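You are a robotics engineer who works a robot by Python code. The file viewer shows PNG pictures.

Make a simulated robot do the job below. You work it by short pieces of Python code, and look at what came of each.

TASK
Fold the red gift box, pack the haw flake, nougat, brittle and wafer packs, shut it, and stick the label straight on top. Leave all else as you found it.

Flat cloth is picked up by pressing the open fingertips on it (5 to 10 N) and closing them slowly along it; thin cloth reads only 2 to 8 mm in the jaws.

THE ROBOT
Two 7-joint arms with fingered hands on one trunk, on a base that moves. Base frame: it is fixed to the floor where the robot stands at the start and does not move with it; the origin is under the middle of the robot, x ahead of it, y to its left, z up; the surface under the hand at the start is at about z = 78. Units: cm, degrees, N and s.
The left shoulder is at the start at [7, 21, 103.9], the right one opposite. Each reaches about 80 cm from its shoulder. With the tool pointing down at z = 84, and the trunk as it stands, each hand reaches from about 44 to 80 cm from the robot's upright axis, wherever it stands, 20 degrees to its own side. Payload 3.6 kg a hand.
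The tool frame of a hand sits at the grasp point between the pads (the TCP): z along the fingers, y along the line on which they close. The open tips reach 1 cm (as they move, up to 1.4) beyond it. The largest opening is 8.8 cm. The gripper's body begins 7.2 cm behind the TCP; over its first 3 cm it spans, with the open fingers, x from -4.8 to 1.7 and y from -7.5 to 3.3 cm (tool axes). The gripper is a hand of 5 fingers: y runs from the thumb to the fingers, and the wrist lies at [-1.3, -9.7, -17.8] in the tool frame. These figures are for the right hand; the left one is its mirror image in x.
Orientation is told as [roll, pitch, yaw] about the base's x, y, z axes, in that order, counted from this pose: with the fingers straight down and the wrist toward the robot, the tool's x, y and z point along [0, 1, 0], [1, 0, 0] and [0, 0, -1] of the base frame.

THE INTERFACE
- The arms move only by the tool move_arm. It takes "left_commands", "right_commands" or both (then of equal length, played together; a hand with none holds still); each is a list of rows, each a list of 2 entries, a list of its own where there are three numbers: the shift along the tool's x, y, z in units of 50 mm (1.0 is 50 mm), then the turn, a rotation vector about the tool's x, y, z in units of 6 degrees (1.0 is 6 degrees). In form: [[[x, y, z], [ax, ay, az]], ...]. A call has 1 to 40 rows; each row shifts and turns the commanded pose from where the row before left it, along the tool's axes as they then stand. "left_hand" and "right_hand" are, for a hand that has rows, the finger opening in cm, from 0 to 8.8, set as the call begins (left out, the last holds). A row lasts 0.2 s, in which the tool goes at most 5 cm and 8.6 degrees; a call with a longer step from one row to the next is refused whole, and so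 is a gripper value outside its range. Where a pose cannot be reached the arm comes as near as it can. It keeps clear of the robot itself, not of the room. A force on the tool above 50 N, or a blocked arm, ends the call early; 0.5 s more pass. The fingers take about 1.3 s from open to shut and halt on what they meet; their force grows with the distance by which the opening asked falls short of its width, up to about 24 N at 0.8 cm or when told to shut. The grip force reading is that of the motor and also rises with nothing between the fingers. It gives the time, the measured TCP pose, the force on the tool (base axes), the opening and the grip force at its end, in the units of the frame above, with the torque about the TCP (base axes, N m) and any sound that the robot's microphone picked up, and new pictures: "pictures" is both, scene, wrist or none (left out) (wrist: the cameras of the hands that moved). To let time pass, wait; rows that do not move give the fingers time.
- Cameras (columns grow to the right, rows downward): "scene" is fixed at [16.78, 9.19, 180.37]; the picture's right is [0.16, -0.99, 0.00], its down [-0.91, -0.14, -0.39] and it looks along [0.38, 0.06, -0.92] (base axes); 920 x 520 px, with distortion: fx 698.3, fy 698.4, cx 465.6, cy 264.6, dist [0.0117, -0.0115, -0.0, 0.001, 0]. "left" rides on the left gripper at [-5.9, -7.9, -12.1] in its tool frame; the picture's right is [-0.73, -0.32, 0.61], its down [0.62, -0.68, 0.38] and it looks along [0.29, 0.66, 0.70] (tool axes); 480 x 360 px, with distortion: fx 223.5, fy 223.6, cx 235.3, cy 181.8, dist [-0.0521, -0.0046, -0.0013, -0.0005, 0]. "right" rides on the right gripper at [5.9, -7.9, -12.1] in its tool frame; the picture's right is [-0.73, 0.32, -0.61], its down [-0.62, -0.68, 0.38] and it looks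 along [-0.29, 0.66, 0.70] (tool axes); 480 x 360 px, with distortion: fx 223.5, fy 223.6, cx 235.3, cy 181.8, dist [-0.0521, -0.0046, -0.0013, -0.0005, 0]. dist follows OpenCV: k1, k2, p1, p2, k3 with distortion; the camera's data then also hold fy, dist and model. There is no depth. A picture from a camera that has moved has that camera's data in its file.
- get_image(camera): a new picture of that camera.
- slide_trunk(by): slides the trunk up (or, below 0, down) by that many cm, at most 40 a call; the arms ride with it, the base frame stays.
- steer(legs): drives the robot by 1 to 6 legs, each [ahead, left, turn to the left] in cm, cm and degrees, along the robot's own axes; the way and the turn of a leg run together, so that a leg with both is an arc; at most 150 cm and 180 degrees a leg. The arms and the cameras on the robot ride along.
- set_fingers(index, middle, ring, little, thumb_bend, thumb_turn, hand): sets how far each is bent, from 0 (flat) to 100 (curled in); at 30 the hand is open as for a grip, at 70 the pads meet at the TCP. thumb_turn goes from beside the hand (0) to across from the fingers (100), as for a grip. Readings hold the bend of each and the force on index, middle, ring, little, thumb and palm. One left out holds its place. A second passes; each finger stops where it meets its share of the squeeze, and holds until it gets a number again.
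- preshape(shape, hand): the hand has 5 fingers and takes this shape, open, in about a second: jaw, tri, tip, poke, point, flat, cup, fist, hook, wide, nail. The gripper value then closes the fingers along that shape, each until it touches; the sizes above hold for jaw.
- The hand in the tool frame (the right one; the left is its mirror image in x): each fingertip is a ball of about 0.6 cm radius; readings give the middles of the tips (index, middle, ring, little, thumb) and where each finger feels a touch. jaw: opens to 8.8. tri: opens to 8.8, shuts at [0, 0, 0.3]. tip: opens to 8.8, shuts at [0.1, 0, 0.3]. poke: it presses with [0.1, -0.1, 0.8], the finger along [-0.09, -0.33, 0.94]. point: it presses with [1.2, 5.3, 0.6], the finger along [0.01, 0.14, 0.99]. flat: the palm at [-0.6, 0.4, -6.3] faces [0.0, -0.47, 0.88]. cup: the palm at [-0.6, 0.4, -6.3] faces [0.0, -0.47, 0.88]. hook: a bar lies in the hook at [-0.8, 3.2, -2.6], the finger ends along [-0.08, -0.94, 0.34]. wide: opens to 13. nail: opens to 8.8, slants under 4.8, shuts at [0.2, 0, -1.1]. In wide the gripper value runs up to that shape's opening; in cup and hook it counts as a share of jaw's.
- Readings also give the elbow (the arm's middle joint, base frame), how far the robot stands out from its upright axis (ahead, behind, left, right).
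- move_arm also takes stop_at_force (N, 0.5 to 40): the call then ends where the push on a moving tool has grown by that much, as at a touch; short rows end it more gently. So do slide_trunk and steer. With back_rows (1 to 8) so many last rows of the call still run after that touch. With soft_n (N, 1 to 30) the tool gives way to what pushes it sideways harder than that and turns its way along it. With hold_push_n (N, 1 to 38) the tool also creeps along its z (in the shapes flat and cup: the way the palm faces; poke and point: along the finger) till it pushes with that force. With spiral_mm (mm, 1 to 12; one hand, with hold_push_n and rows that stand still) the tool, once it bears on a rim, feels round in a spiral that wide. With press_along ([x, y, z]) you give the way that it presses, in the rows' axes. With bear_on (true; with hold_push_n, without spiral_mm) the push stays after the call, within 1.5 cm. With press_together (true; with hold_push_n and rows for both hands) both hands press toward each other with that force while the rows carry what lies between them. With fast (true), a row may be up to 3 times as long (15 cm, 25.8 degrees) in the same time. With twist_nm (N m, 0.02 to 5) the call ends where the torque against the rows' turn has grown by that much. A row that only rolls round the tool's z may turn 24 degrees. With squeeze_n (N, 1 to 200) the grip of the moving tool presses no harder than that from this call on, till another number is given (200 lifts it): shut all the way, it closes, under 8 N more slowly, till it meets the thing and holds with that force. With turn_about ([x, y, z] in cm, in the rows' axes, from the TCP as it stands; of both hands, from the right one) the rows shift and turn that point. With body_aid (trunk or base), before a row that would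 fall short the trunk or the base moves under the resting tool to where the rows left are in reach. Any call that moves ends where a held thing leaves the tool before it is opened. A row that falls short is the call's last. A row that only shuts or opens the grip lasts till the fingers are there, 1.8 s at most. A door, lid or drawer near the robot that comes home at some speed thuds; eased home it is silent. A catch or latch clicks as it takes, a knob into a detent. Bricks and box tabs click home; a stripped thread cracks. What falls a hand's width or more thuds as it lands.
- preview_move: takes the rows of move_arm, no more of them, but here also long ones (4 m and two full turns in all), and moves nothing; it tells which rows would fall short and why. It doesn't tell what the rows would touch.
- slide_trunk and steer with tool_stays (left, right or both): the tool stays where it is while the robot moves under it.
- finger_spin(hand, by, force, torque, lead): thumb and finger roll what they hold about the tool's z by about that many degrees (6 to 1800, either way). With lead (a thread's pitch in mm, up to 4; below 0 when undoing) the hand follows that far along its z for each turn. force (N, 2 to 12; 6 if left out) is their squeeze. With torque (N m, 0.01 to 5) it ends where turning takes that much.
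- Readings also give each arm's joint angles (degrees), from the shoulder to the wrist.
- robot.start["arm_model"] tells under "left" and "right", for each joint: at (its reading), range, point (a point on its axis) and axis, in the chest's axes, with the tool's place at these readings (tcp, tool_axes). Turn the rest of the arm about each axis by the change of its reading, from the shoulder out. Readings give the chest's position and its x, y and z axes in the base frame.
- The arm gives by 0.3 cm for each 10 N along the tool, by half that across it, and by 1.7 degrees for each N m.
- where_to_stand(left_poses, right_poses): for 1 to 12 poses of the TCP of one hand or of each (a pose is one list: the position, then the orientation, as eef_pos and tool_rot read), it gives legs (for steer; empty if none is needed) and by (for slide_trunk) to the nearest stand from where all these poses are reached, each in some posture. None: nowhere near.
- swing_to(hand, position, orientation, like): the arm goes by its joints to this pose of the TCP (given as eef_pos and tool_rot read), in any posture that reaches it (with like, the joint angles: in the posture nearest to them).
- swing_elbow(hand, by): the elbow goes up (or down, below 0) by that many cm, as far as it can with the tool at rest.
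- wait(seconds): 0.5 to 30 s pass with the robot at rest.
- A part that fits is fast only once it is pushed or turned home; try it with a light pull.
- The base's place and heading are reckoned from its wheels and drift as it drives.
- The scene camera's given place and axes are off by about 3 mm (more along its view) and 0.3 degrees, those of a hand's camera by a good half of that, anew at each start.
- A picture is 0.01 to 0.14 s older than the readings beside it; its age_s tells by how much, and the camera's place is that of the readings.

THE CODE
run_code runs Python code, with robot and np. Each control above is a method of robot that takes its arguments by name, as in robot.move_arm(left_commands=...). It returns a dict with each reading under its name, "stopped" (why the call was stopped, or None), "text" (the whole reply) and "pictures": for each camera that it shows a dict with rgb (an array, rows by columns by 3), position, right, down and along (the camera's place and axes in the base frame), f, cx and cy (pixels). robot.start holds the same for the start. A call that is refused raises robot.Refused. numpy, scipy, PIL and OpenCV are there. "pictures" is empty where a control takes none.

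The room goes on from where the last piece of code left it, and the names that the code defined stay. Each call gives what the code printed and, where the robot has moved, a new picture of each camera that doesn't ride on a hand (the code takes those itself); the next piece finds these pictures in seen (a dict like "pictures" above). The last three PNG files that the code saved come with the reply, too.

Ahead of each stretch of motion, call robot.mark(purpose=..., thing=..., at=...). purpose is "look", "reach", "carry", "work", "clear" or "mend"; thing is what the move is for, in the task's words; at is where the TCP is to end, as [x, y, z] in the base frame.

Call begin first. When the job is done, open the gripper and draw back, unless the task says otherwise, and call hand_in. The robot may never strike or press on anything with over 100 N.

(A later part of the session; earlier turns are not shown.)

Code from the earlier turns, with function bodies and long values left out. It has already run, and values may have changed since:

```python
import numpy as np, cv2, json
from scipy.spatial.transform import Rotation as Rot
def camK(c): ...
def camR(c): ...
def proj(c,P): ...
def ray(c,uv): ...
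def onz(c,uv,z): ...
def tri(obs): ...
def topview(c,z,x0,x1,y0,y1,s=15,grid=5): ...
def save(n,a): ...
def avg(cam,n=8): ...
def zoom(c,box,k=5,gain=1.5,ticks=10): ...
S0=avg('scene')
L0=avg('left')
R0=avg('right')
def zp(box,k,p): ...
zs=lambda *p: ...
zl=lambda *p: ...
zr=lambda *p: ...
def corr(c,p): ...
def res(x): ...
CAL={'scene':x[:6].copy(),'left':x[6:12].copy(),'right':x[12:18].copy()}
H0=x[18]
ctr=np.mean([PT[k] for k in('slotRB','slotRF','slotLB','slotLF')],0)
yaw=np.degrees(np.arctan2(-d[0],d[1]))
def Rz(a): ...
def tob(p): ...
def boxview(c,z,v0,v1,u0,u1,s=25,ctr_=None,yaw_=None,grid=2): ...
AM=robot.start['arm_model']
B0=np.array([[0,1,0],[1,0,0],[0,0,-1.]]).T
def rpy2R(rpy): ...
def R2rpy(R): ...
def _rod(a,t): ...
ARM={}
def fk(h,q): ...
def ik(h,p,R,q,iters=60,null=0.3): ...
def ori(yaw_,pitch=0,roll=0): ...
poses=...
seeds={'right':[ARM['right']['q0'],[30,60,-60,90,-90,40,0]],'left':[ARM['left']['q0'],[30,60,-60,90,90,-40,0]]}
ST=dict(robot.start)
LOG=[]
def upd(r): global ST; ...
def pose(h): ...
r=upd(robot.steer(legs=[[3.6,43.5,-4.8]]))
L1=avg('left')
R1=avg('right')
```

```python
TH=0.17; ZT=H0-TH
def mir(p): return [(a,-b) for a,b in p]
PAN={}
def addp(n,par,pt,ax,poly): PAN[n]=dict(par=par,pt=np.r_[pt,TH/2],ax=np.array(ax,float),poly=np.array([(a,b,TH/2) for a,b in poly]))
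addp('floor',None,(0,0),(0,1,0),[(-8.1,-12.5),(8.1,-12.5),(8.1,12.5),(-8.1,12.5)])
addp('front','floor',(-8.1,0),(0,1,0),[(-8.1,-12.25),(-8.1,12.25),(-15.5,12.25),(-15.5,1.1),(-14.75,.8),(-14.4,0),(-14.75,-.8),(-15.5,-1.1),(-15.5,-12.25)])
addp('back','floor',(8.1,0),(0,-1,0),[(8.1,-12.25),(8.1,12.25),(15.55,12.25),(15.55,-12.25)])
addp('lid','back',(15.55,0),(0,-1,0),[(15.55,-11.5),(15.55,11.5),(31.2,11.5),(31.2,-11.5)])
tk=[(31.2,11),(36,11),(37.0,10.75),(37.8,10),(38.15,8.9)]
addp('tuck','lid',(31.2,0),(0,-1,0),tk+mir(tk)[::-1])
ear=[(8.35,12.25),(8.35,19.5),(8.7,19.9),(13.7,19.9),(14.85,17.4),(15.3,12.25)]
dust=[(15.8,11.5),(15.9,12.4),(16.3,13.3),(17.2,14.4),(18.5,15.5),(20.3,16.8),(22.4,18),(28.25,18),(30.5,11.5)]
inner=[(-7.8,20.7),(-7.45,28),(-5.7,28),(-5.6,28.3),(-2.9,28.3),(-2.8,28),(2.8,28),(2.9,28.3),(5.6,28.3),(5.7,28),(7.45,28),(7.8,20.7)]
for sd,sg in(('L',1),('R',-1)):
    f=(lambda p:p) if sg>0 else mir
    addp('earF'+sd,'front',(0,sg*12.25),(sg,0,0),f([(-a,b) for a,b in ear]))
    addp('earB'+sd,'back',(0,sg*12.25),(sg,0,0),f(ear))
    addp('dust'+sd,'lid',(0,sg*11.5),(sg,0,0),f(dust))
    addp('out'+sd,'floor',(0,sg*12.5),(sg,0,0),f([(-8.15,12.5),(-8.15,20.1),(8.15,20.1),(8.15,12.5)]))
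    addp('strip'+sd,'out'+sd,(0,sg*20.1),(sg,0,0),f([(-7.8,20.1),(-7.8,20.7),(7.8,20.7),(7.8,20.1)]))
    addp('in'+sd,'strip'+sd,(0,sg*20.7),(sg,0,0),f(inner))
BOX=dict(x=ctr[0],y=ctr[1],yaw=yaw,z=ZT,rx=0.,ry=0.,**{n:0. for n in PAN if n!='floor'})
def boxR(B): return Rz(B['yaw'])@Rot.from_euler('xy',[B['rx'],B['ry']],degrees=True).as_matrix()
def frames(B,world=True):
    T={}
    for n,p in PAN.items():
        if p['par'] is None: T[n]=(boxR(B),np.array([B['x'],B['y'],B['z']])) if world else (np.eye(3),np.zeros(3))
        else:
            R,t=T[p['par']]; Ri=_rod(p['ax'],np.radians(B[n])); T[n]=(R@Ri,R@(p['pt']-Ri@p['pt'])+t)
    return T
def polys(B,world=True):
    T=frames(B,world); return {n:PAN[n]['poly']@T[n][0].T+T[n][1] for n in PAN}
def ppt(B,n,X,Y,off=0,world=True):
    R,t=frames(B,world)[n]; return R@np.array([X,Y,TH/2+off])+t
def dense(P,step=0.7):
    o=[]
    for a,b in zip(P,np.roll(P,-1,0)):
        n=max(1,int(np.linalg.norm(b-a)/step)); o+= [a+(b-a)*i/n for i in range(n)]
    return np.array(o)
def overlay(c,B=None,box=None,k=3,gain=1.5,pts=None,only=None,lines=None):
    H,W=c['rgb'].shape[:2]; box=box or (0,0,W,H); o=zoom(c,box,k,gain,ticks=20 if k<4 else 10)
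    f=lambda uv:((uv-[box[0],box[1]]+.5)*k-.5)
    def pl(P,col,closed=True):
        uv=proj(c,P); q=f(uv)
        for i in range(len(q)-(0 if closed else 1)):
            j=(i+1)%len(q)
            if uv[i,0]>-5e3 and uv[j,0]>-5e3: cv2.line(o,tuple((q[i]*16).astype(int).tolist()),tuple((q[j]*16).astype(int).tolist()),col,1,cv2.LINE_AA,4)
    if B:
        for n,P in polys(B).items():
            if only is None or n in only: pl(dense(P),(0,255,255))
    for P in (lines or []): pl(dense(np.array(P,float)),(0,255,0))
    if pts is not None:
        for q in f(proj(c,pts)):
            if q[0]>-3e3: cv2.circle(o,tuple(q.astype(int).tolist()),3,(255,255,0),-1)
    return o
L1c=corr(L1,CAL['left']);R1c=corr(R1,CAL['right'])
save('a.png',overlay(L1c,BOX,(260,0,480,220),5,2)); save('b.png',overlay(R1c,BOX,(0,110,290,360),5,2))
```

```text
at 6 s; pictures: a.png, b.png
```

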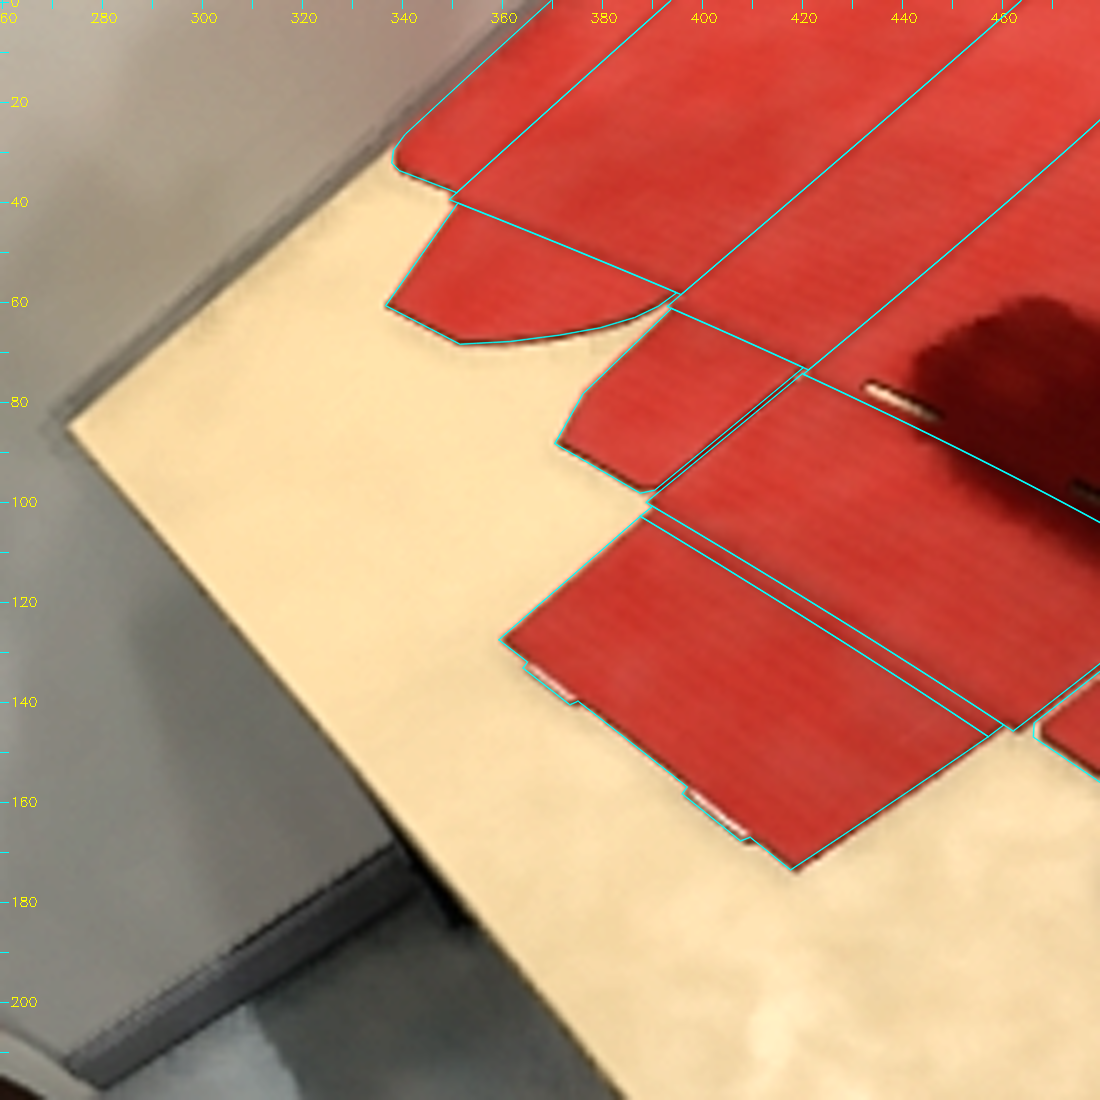

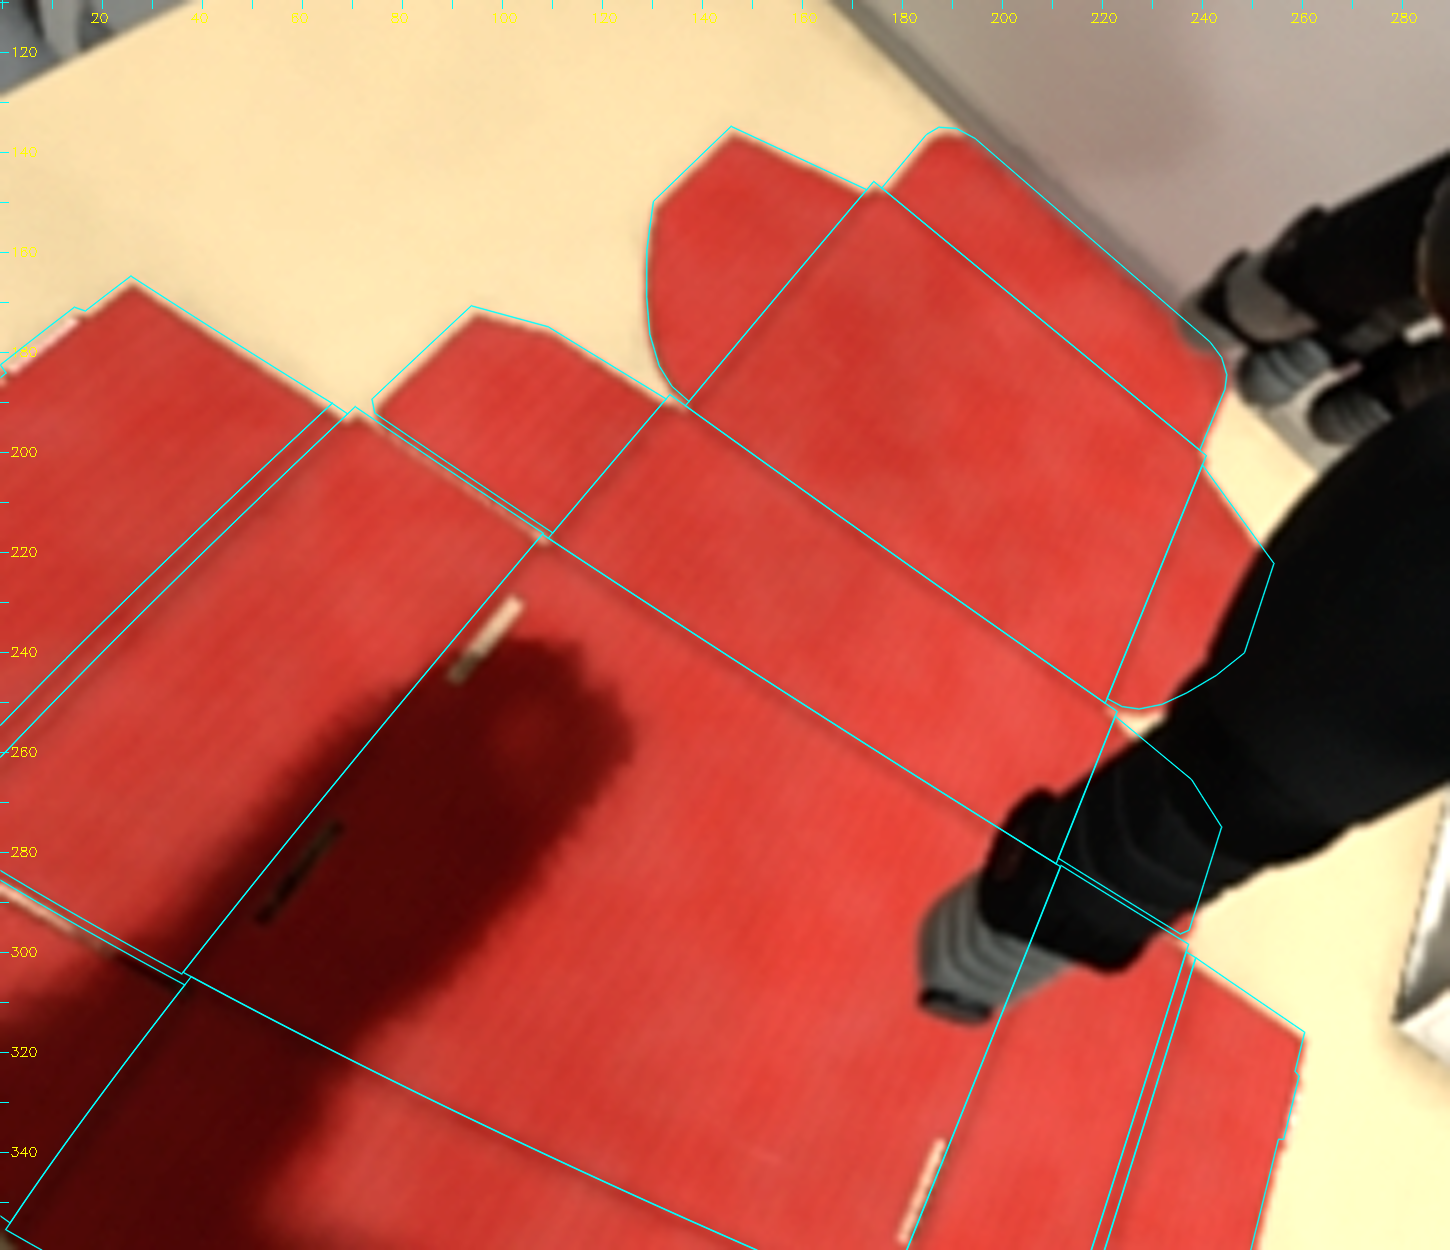

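```python
CMD={h:pose(h) for h in('left','right')}
def sync(*hs):
    for h in hs or('left','right'): CMD[h]=pose(h)
def W(p,B=None):
    B=B or BOX; return Rz(B['yaw'])@np.array(p,float)+[B['x'],B['y'],ZT]
def Wi(p,B=None):
    B=B or BOX; return Rz(B['yaw']).T@(np.array(p,float)-[B['x'],B['y'],ZT])
def O(yaw_=0,pitch=0,roll=0,B=None):
    B=B or BOX; return Rz(B['yaw'])@ori(yaw_,pitch,roll)
def at(p,R,tip=(0,0,0)): return (W(p)-R@np.array(tip,float),R)     # tool point 'tip' at box point p
def ang(R1,R2): return np.degrees(np.linalg.norm(Rot.from_matrix(R1.T@R2).as_rotvec()))
def mix(a,b,t): return (a[0]+(b[0]-a[0])*t, a[1]@Rot.from_rotvec(t*Rot.from_matrix(a[1].T@b[1]).as_rotvec()).as_matrix())
def cost(a,b,v,w): return max(np.linalg.norm(b[0]-a[0])/v,ang(a[1],b[1])/w)
def rounded(P,r):
    if r<=0 or len(P)<3: return P
    o=[P[0]]
    for a,b,c in zip(P,P[1:],P[2:]):
        t1=min(.45,r/max(np.linalg.norm(a[0]-b[0]),1e-6)); t2=min(.45,r/max(np.linalg.norm(c[0]-b[0]),1e-6))
        p,q=mix(b,a,t1),mix(b,c,t2)
        o+=[mix(mix(p,b,t),mix(b,q,t),t) for t in np.linspace(0,1,6)]
    return o+[P[-1]]
def resample(P,n,v,w,ease):
    s=np.r_[0,np.cumsum([cost(a,b,v,w)+1e-9 for a,b in zip(P,P[1:])])]
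    wt=np.ones(n)
    if ease and n>=5: wt[0]=.5; wt[-1]=.35; wt[-2]=.7
    o=[]
    for u in np.cumsum(wt)/wt.sum()*s[-1]:
        i=min(np.searchsorted(s,u)-1,len(P)-2); i=max(i,0); o.append(mix(P[i],P[i+1],min(1,(u-s[i])/(s[i+1]-s[i]))))
    return o
def plan(left=None,right=None,v=4.,w=7.5,r=3.,ease=True,n=None):
    Ps={h:rounded([CMD[h]]+list(wp),r) for h,wp in(('left',left),('right',right)) if wp}
    if n is None:
        n=max(1,int(np.ceil(max(sum(cost(a,b,v,w) for a,b in zip(P,P[1:])) for P in Ps.values()))))
        if ease and n>=3: n+=2
    return {h:resample(P,n,v,w,ease) for h,P in Ps.items()}
def torows(h,Q):
    a=CMD[h]; o=[]
    for b in Q:
        o.append([(a[1].T@(b[0]-a[0])/5).tolist(),(np.degrees(Rot.from_matrix(a[1].T@b[1]).as_rotvec())/6).tolist()]); a=b
    return o
def preview(pl):
    r=robot.preview_move(**{h+'_commands':torows(h,Q) for h,Q in pl.items()}); print(r['text']); return r
def brief(hs=('left','right')):
    for h in hs:
        p,R=pose(h); print(h,'box',Wi(p).round(2),'rpy',R2rpy(Rz(BOX['yaw']).T@R).round(1),'err',(p-CMD[h][0]).round(2),round(ang(R,CMD[h][1]),1),'F',ST[h+'_contact_force'],'w',ST[h+'_grip_width'],'ff',ST[h+'_finger forces'],'q',np.round(ST[h+'_joint angles']).astype(int).tolist())
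def run(pl,still=0,show=True,**kw):
    pl={h:list(Q)+[Q[-1]]*still for h,Q in pl.items()}
    r=upd(robot.move_arm(**{h+'_commands':torows(h,Q) for h,Q in pl.items()},**kw))
    for h,Q in pl.items(): CMD[h]=Q[-1]
    ex=[l for l in r['text'].split('\n') if not l.startswith(('left_','right_','trunk','robot x','stands','chest','time'))]
    if show: print('t',r['time'],'stopped:',r['stopped'],ex); brief(pl.keys())
    if r['stopped']: sync(*pl.keys())
    return r
def go(left=None,right=None,v=4.,w=7.5,r=3.,ease=True,n=None,**kw): return run(plan(left,right,v,w,r,ease,n),**kw)
def mark(purpose,thing,p): robot.mark(purpose=purpose,thing=thing,at=[round(float(a),1) for a in p])
def cam(n,k=4): return corr(avg(n,k),CAL[n])
def tips(h):
    p,R=pose(h); return np.array(ST[h+'_fingertips'])@R.T+p
print(Wi([5.19,43.17,119.76]))
PL=at((-16.5,4,5),O(0,-25)); PR=at((1,-6,4),O(70,0))
mark('reach','red gift box',PL[0])
r=upd(robot.preshape(shape='nail',hand='left')); print(r['left_fingertips'],r['left_bend'],r['left_grip_width'])
pl=plan([PL],[PR]); print(len(pl['left'])); preview(pl)
save('a.png',zoom(cam('left'),(100,100,360,360),5,2.5))
```

```text
[-45.51509455  -0.65974542  41.52456832]
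[[0.03, 4.77, 0.22], [0.68, -0.36, -3.82], [2.06, -0.69, -4.39], [3.12, -0.71, -4.59], [0.02, -5.04, 0.1]] [31.0, 92.0, 93.0, 91.0, 33.0, 97.0] 8.62
15
left hand would fall short: row 3, 4, 5, 6, 7, 8, 9, 10, 11, 12, 13, 14, 15 (row 3: joint 4 at its end (1 is at the shoulder); short by 0.6 cm and 0.0 degrees; another posture of the arm reaches the last pose; with body_aid the robot looks for a place from which the rows are in reach)
left fingertips at the last pose, as now bent (base frame): [[38.8, 45.1, 85.1], [32.5, 46.3, 86.5], [32.1, 47.7, 87.0], [31.9, 48.6, 87.0], [29.9, 45.8, 81.0]]
right fingertips at the last pose, as now bent (base frame): [[52.7, 38.6, 82.1], [54.1, 38.1, 82.0], [55.3, 37.6, 82.3], [56.4, 36.8, 83.9], [49.1, 29.4, 82.1]]
at 7 s; pictures: scene, a.png
```

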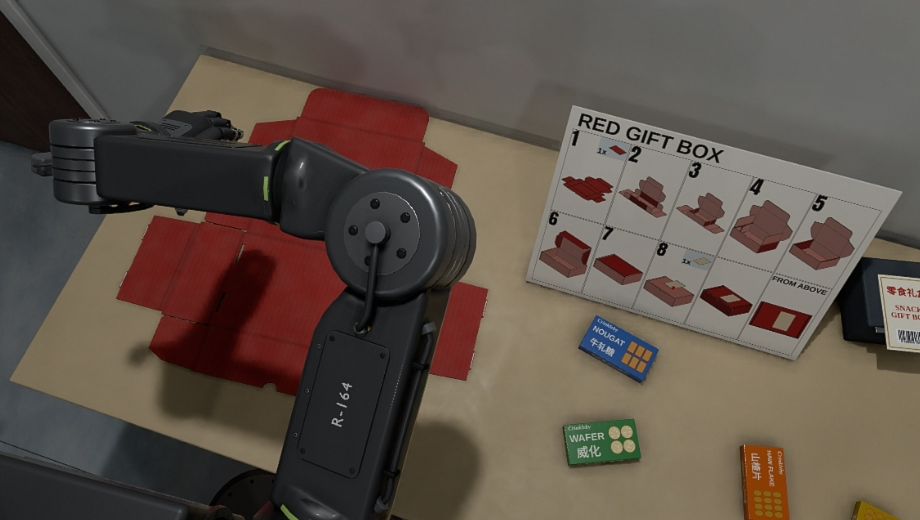

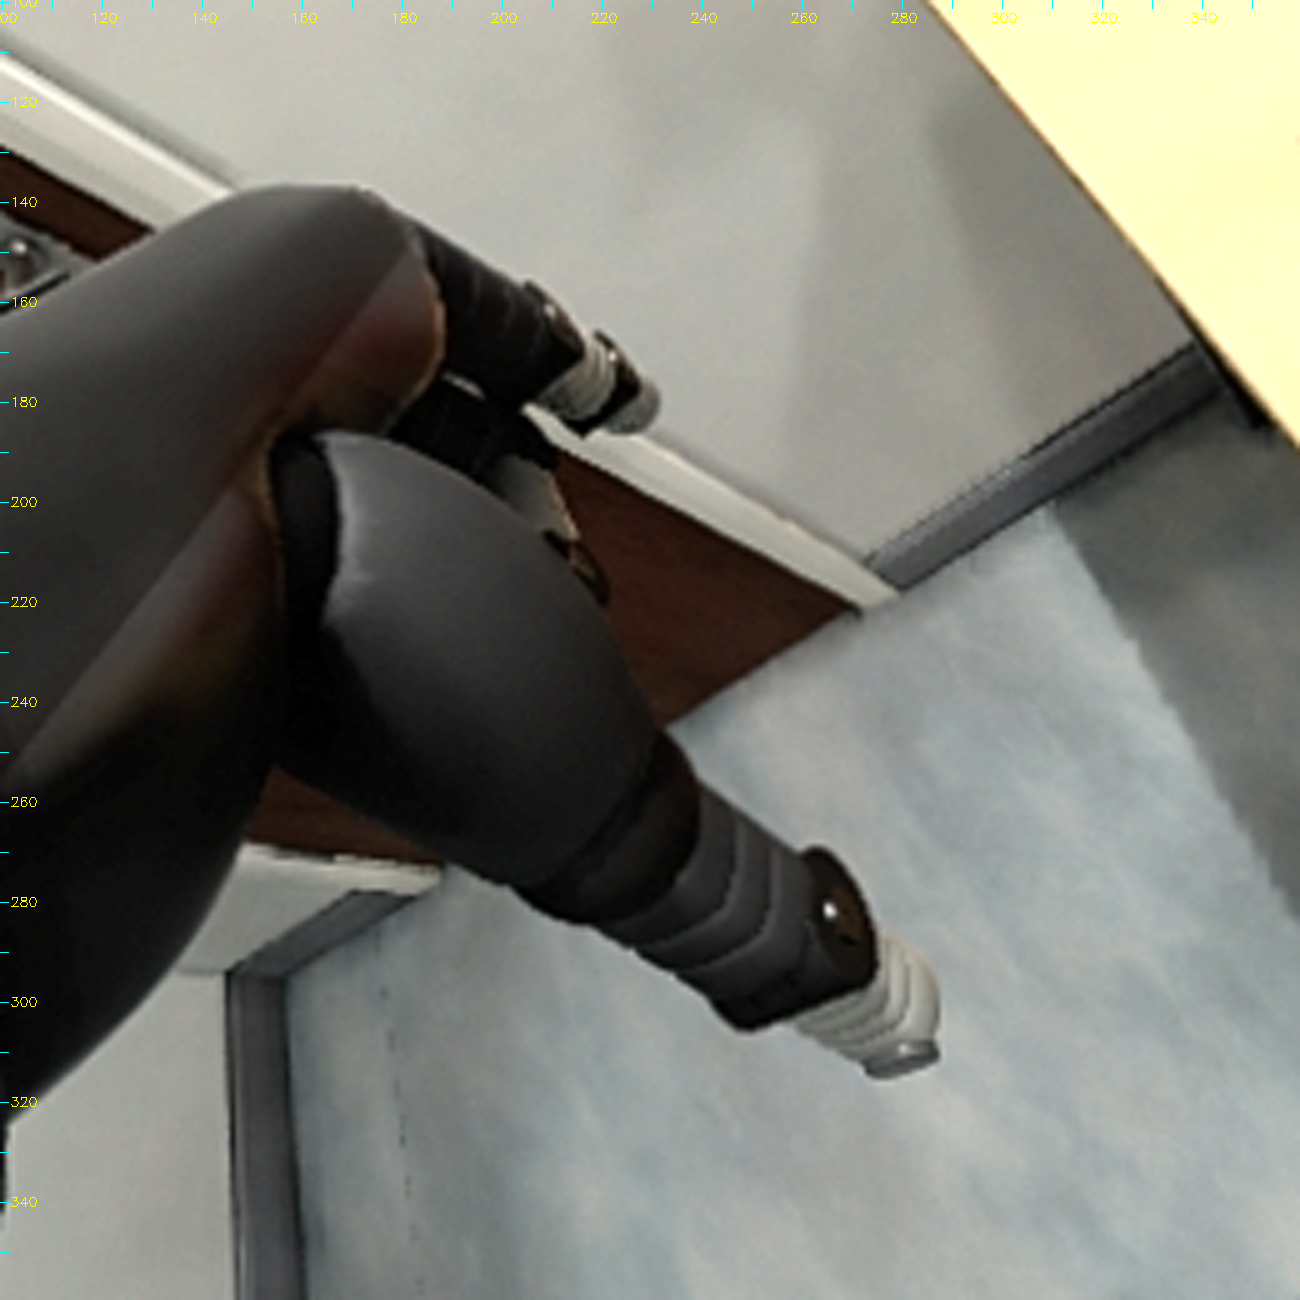

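```python
def chest():
    return np.array(ST['chest position'],float),np.array(ST['chest axes'],float).T
def simq(h,Q,q=None,dz=0):
    c,Rc=chest(); q=ST[h+'_joint angles'] if q is None else q; o=[]
    for p,R in Q:
        q,e,m,P=ik(h,Rc.T@(p-c-[0,0,dz]),Rc.T@R,q,iters=25,null=.15); o.append((q,e,m,P@Rc.T+c+[0,0,dz]))
    return o
def pv(pl):
    r=robot.preview_move(**{h+'_commands':torows(h,Q) for h,Q in pl.items()}); print(len(list(pl.values())[0]),'rows;',[l for l in r['text'].split('\n') if 'fingertips' not in l])
print(Wi(CMD['left'][0]),Wi(CMD['right'][0]))
for wp in ([at((-10,38,14),O(-10,-8)),PL],[at((-8,30,12),O(-20,-10)),PL],[at((-10,38,14),O(-10,-8)),at((-16.5,4,5),O(-15,-25))]):
    pl=plan(wp,[PR],r=12); pv(pl)
    o=simq('left',pl['left']); print([round(a[2]) for a in o],o[-1][0].round(),Wi(o[-1][3][3]).round())
o=simq('right',pl['right']); print([round(a[2]) for a in o],o[-1][0].round(),Wi(o[-1][3][3]).round())
```

```text
[-14.11939758  46.91571792  31.88456832] [ 1.48549123  5.59865189 32.62456832]
16 rows; ['left hand would fall short: row 8, 9, 10, 11, 12, 13, 14, 15, 16 (row 8: joint 4 at its end (1 is at the shoulder); short by 3.2 cm and 2.0 degrees; another posture of the arm reaches the last pose; with body_aid the robot looks for a place from which the rows are in reach)']
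[16, 13, 11, 9, 7, 4, 1, 0, 0, 0, 0, 0, 0, 5, 9, 11] [-33.  15. -47. 133. -62. -58.  56.] [-53.  27.  15.]
16 rows; ['left hand would fall short: row 9, 10, 11, 12, 13, 14, 15, 16 (row 9: joint 4 at its end (1 is at the shoulder); short by 3.4 cm and 2.0 degrees; another posture of the arm reaches the last pose; with body_aid the robot looks for a place from which the rows are in reach)']
[16, 12, 9, 7, 5, 4, 2, 0, 0, 0, 0, 0, 0, 5, 9, 11] [-33.  15. -47. 133. -62. -58.  56.] [-53.  27.  15.]
16 rows; ['left hand would fall short: row 8, 9, 10, 11, 12, 13, 14, 15, 16 (row 8: joint 4 at its end (1 is at the shoulder); short by 1.8 cm and 1.0 degrees; another posture of the arm reaches the last pose; with body_aid the robot looks for a place from which the rows are in reach)']
[16, 13, 11, 9, 7, 5, 2, 0, 0, 0, 0, 0, 0, 2, 6, 7] [-25.  30. -50. 137. -48. -54.  53.] [-48.  34.  16.]
[17, 18, 19, 19, 20, 21, 23, 26, 28, 29, 31, 29, 23, 15, 7, 3] [ 100.   22. -144.  100. -112.    2. -155.] [-10. -32.  44.]
at 7 s; pictures: scene
```

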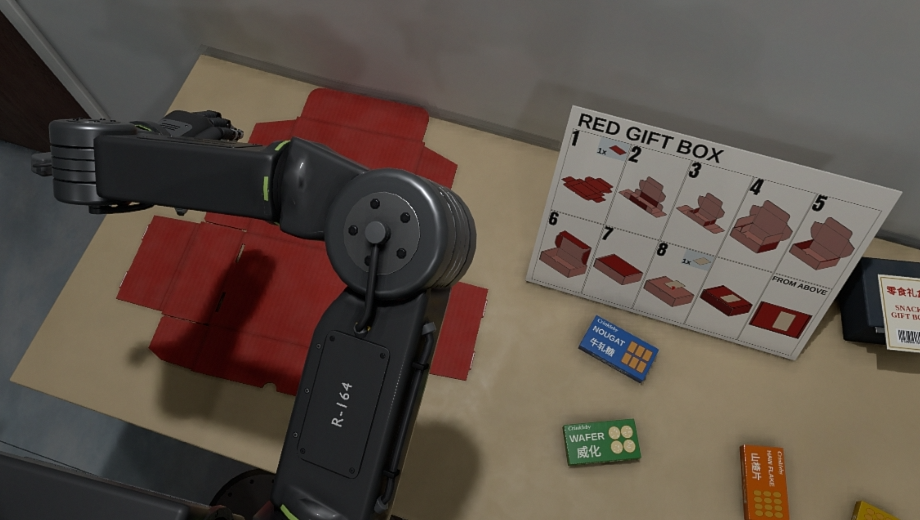

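```python
rng=np.random.default_rng(0)
def postures(h,P,n=30,dz=0,show=4):
    c,Rc=chest(); o=[]
    for i in range(n):
        lo,hi=ARM[h]['rng'].T; q,e,m,J=ik(h,Rc.T@(P[0]-c-[0,0,dz]),Rc.T@P[1],lo+(hi-lo)*(0.15+.7*rng.random(7)),iters=70)
        if e<.2 and not any(np.abs(q-a[1]).max()<25 for a in o): o.append((m,q,J@Rc.T+c+[0,0,dz]))
    o.sort(key=lambda a:-a[0])
    for m,q,J in o[:show]: print('  ',round(m),q.round().astype(int).tolist(),'elbow',Wi(J[3]).round(),'wrist',Wi(J[5]).round())
    return o
print('R hold'); postures('right',PR,show=6)
for y,p in((-30,-15),(-45,-15),(-45,-25),(-30,0)):
    PL=at((-16.5,4,5),O(y,p)); print(y,p); postures('left',PL,n=12)
    pl=plan([at((-8,32,10),O(y*.7,p*.4)),PL],[PR],r=12); pv(pl)
```

```text
R hold
   35 [54, 39, -79, 100, 69, -46, -14] elbow [-18. -39.  27.] wrist [ -1. -16.  22.]
   11 [28, 27, -42, 100, -124, 70, 152] elbow [-24. -34.  18.] wrist [ -1. -16.  22.]
   3 [100, 23, -144, 100, -111, 2, -156] elbow [-10. -32.  44.] wrist [ -1. -16.  22.]
-30 -15
   3 [-19, 34, -44, 141, -15, -57, 30] elbow [-45.  36.  16.] wrist [-28.  12.  20.]
16 rows; ['left hand would fall short: row 12, 13 (row 12: joint 4 at its end (1 is at the shoulder); short by 2.9 cm and 1.0 degrees; another posture of the arm reaches the last pose; with body_aid the robot looks for a place from which the rows are in reach)']
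-45 -15
   4 [4, 50, -62, 140, -4, -50, 38] elbow [-35.  42.  20.] wrist [-25.  15.  20.]
   4 [-38, -8, -10, 140, -156, 66, 132] elbow [-54.  16.  16.] wrist [-25.  15.  20.]
   4 [66, 46, -129, 140, 158, 60, -91] elbow [-18.  41.  31.] wrist [-25.  15.  20.]
16 rows; ['every row is in reach']
-45 -25
   7 [-26, 38, -33, 137, 7, -32, 7] elbow [-47.  38.  18.] wrist [-27.  16.  17.]
   7 [-13, 49, -48, 137, -12, -33, 35] elbow [-41.  42.  20.] wrist [-27.  16.  17.]
   7 [9, 56, -73, 137, -28, -38, 61] elbow [-34.  44.  23.] wrist [-27.  16.  17.]
   7 [-41, -4, -7, 137, -140, 54, 123] elbow [-56.  18.  17.] wrist [-27.  16.  17.]
16 rows; ['every row is in reach']
-30 0
   3 [-32, -9, -22, 141, -7, -77, -21] elbow [-52.  15.  14.] wrist [-24.  10.  23.]
   3 [68, 37, -121, 141, 6, -78, 92] elbow [-14.  36.  30.] wrist [-24.  10.  23.]
16 rows; ['left hand would fall short: row 12 (row 12: joint 4 at its end (1 is at the shoulder); short by 1.9 cm and 1.0 degrees; another posture of the arm reaches the last pose; with body_aid the robot looks for a place from which the rows are in reach)']
at 7 s; pictures: scene
```

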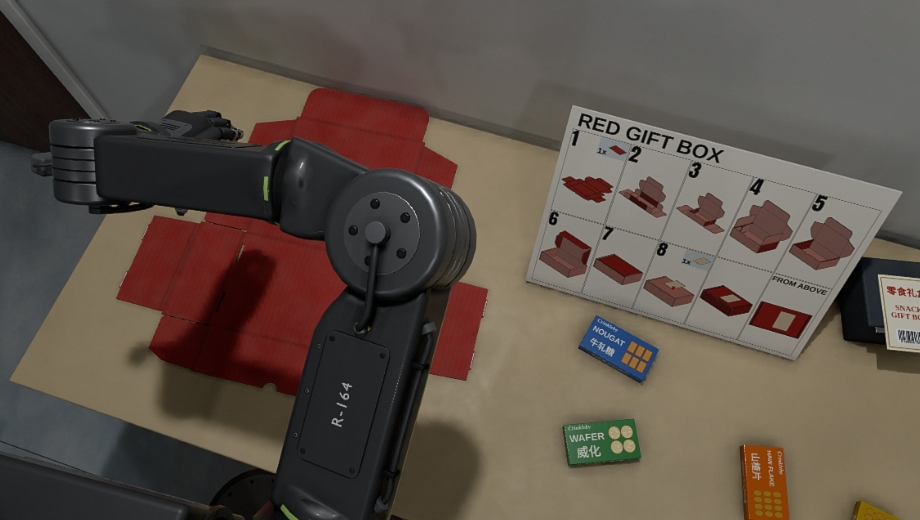

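```python
PR0=at((1,-6,10),O(70,0))
mark('reach','red gift box',W((1,-6,0.2)))
r=upd(robot.swing_to(hand='right',position=PR0[0].tolist(),orientation=R2rpy(PR0[1]).tolist(),like=[54,39,-79,100,69,-46,-14])); print(r['stopped'],r['time']); sync(); brief()
PL=at((-16,4,4),O(-45,-25)); PR=at((1,-6,2.2),O(70,0))
pl=plan([at((-8,32,10),O(-32,-10)),PL],[PR],r=12); pv(pl)
r=run(pl,left_hand=3.5,right_hand=0.4)
print(r['left_fingertips'],r['right_fingertips'],r['left_bend']); print([Wi(t).round(2) for t in tips('left')],[Wi(t).round(2) for t in tips('right')])
Lc=cam('left');Rc=cam('right')
save('a.png',overlay(Lc,BOX,k=3,gain=2)); save('b.png',overlay(Rc,BOX,k=3,gain=2))
```

```text
None 10.7
left box [-14.15  46.83  31.74] rpy [-0.1  0.  -0.5] err [0. 0. 0.] 0.0 F [-0.4, -0.8, 0.5] w 8.62 ff [0.0, 0.0, 0.1, 0.1, 0.0, 0.0] q [65, 129, -62, 126, 107, -50, 1]
right box [ 1.09 -5.8   9.88] rpy [ 0.1  0.1 70. ] err [0. 0. 0.] 0.0 F [0.3, 0.0, -0.3] w 8.81 ff [0.0, 0.1, 0.0, 0.1, 0.0, 0.0] q [58, 41, -75, 107, 71, -54, -10]
16 rows; ['every row is in reach']
t 15.3 stopped: None ["left joints allow a turn about the tool's z of: [80.0, -100.0]", "right joints allow a turn about the tool's z of: [70.0, -120.0]"]
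left box [-16.06   3.97   4.23] rpy [ -0.1 -25.  -44.9] err [-0.06 -0.02  0.23] 0.1 F [0.6, 0.1, 0.9] w 3.56 ff [0.0, 0.0, 0.0, 0.0, 0.0, 0.0] q [52, 52, -120, 136, -41, -53, 92]
right box [ 1.01 -6.13  2.19] rpy [ 0.1  0.  70.1] err [-0.   -0.13 -0.01] 0.1 F [0.5, -0.9, 0.1] w 0.37 ff [0.1, 0.0, 0.0, 0.1, 0.1, 0.0] q [51, 39, -77, 99, 68, -46, -16]
[[-0.14, 2.43, -1.02], [0.76, -0.21, -3.98], [2.06, -0.63, -4.73], [3.04, -0.64, -5.15], [0.04, -2.41, -1.19]] [[0.5, 0.86, 0.34], [-0.86, 0.9, 0.25], [-2.29, 0.97, -0.02], [-3.6, 1.02, -0.96], [0.01, -0.9, 0.31]] [63.0, 93.0, 95.0, 96.0, 42.0, 100.0]
[array([-14.9 ,   2.63,   6.19]), array([-16.84,   5.84,   7.75]), array([-16.42,   7.25,   8.25]), array([-15.86,   8.08,   8.63]), array([-17.93,   5.9 ,   4.29])] [array([ 0.83, -5.15,  1.86]), array([ 2.12, -5.57,  1.94]), array([ 3.49, -6.  ,  2.21]), array([ 4.74, -6.4 ,  3.15]), array([ 0.69, -6.97,  1.88])]
at 15 s; pictures: scene, a.png, b.png
```

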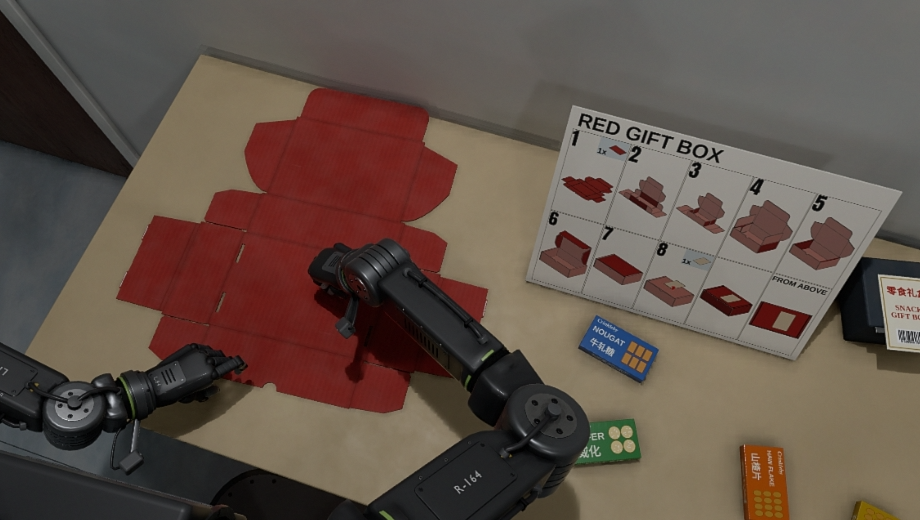

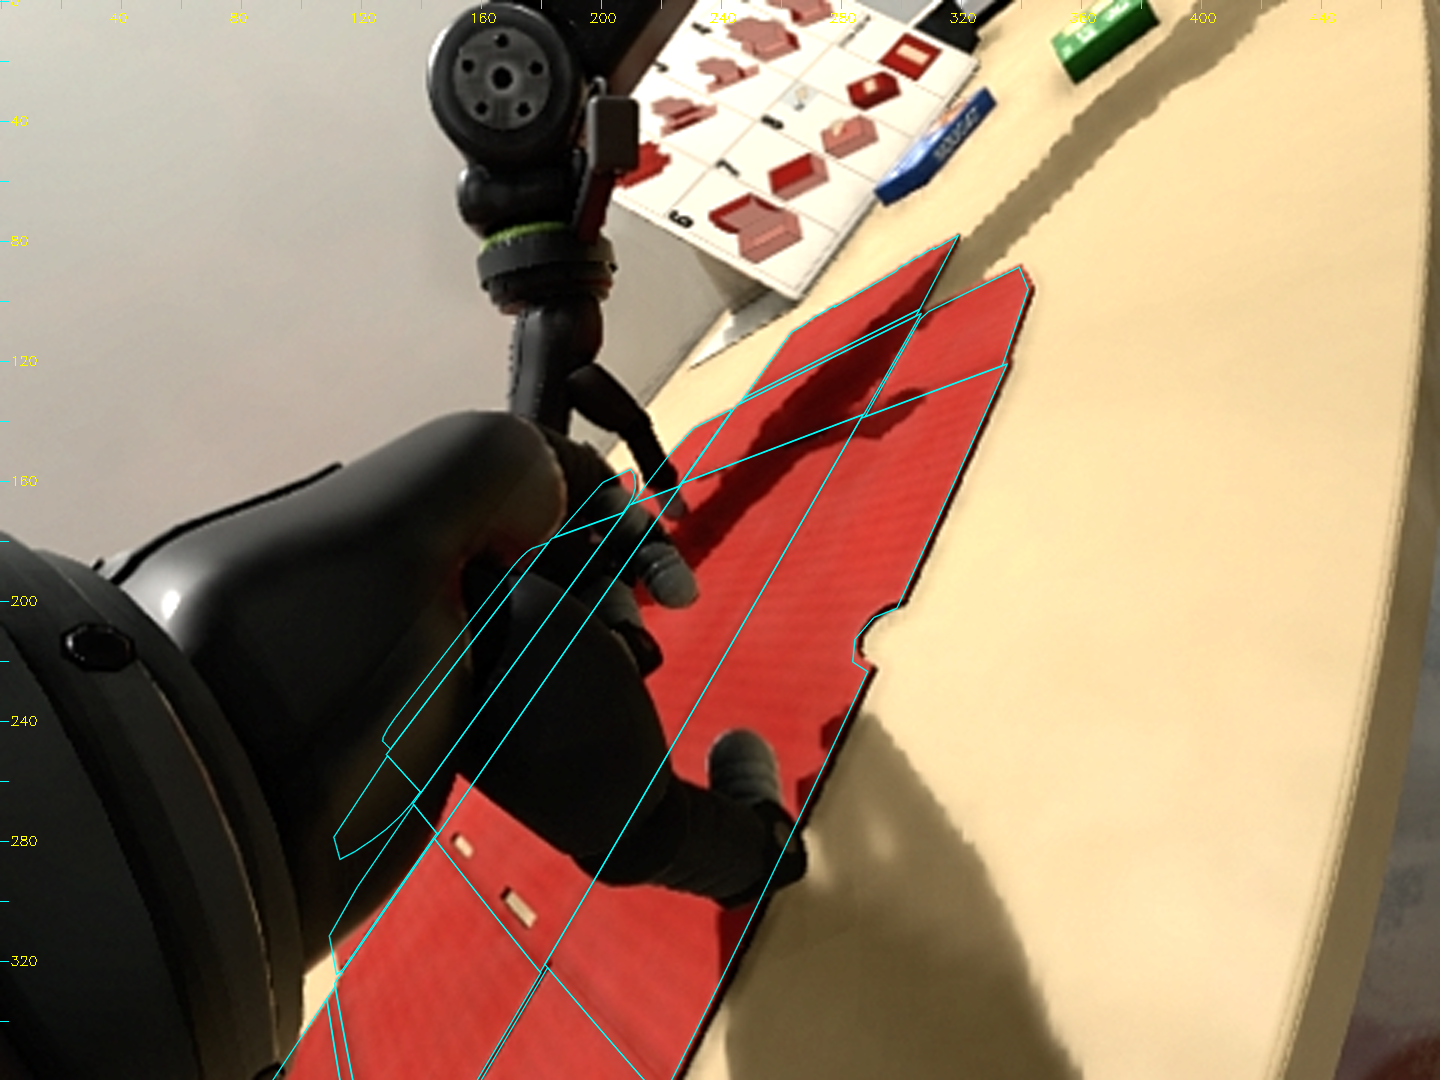

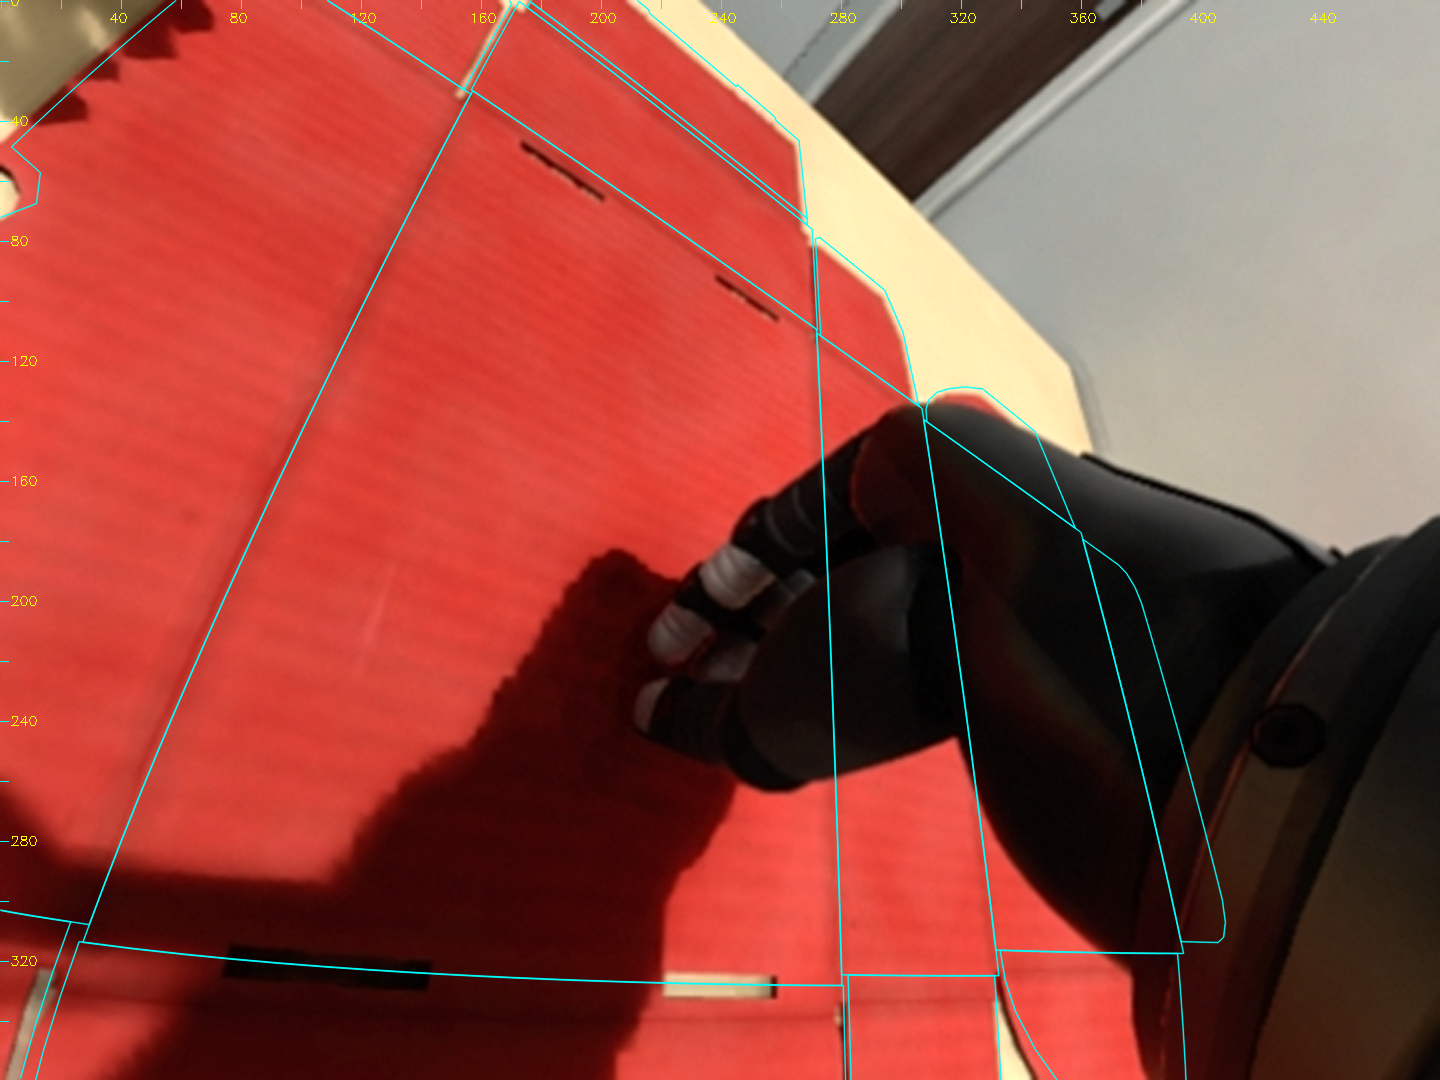

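```python
def totool(c,h,uv,x=0.,P=None):
    p,R=P or pose(h); o=R.T@(np.array(c['position'])-p); d=ray(c,uv)@R
    return o+d*((x-o[0])/d[:,0])[:,None]
Lc=cam('left',8); Rc=cam('right',8)
L2,R2=avg('left',8),avg('right',8)
save('a.png',overlay(Lc,None,(180,140,300,320),8,4,pts=tips('left')))
save('b.png',overlay(Lc,None,(120,0,270,190),7,3,pts=tips('right')))
S2=cam('scene',8); save('c.png',overlay(S2,None,(100,320,280,480),8,2.5,pts=tips('left')))
```

```text
at 15 s; pictures: a.png, b.png, c.png
```

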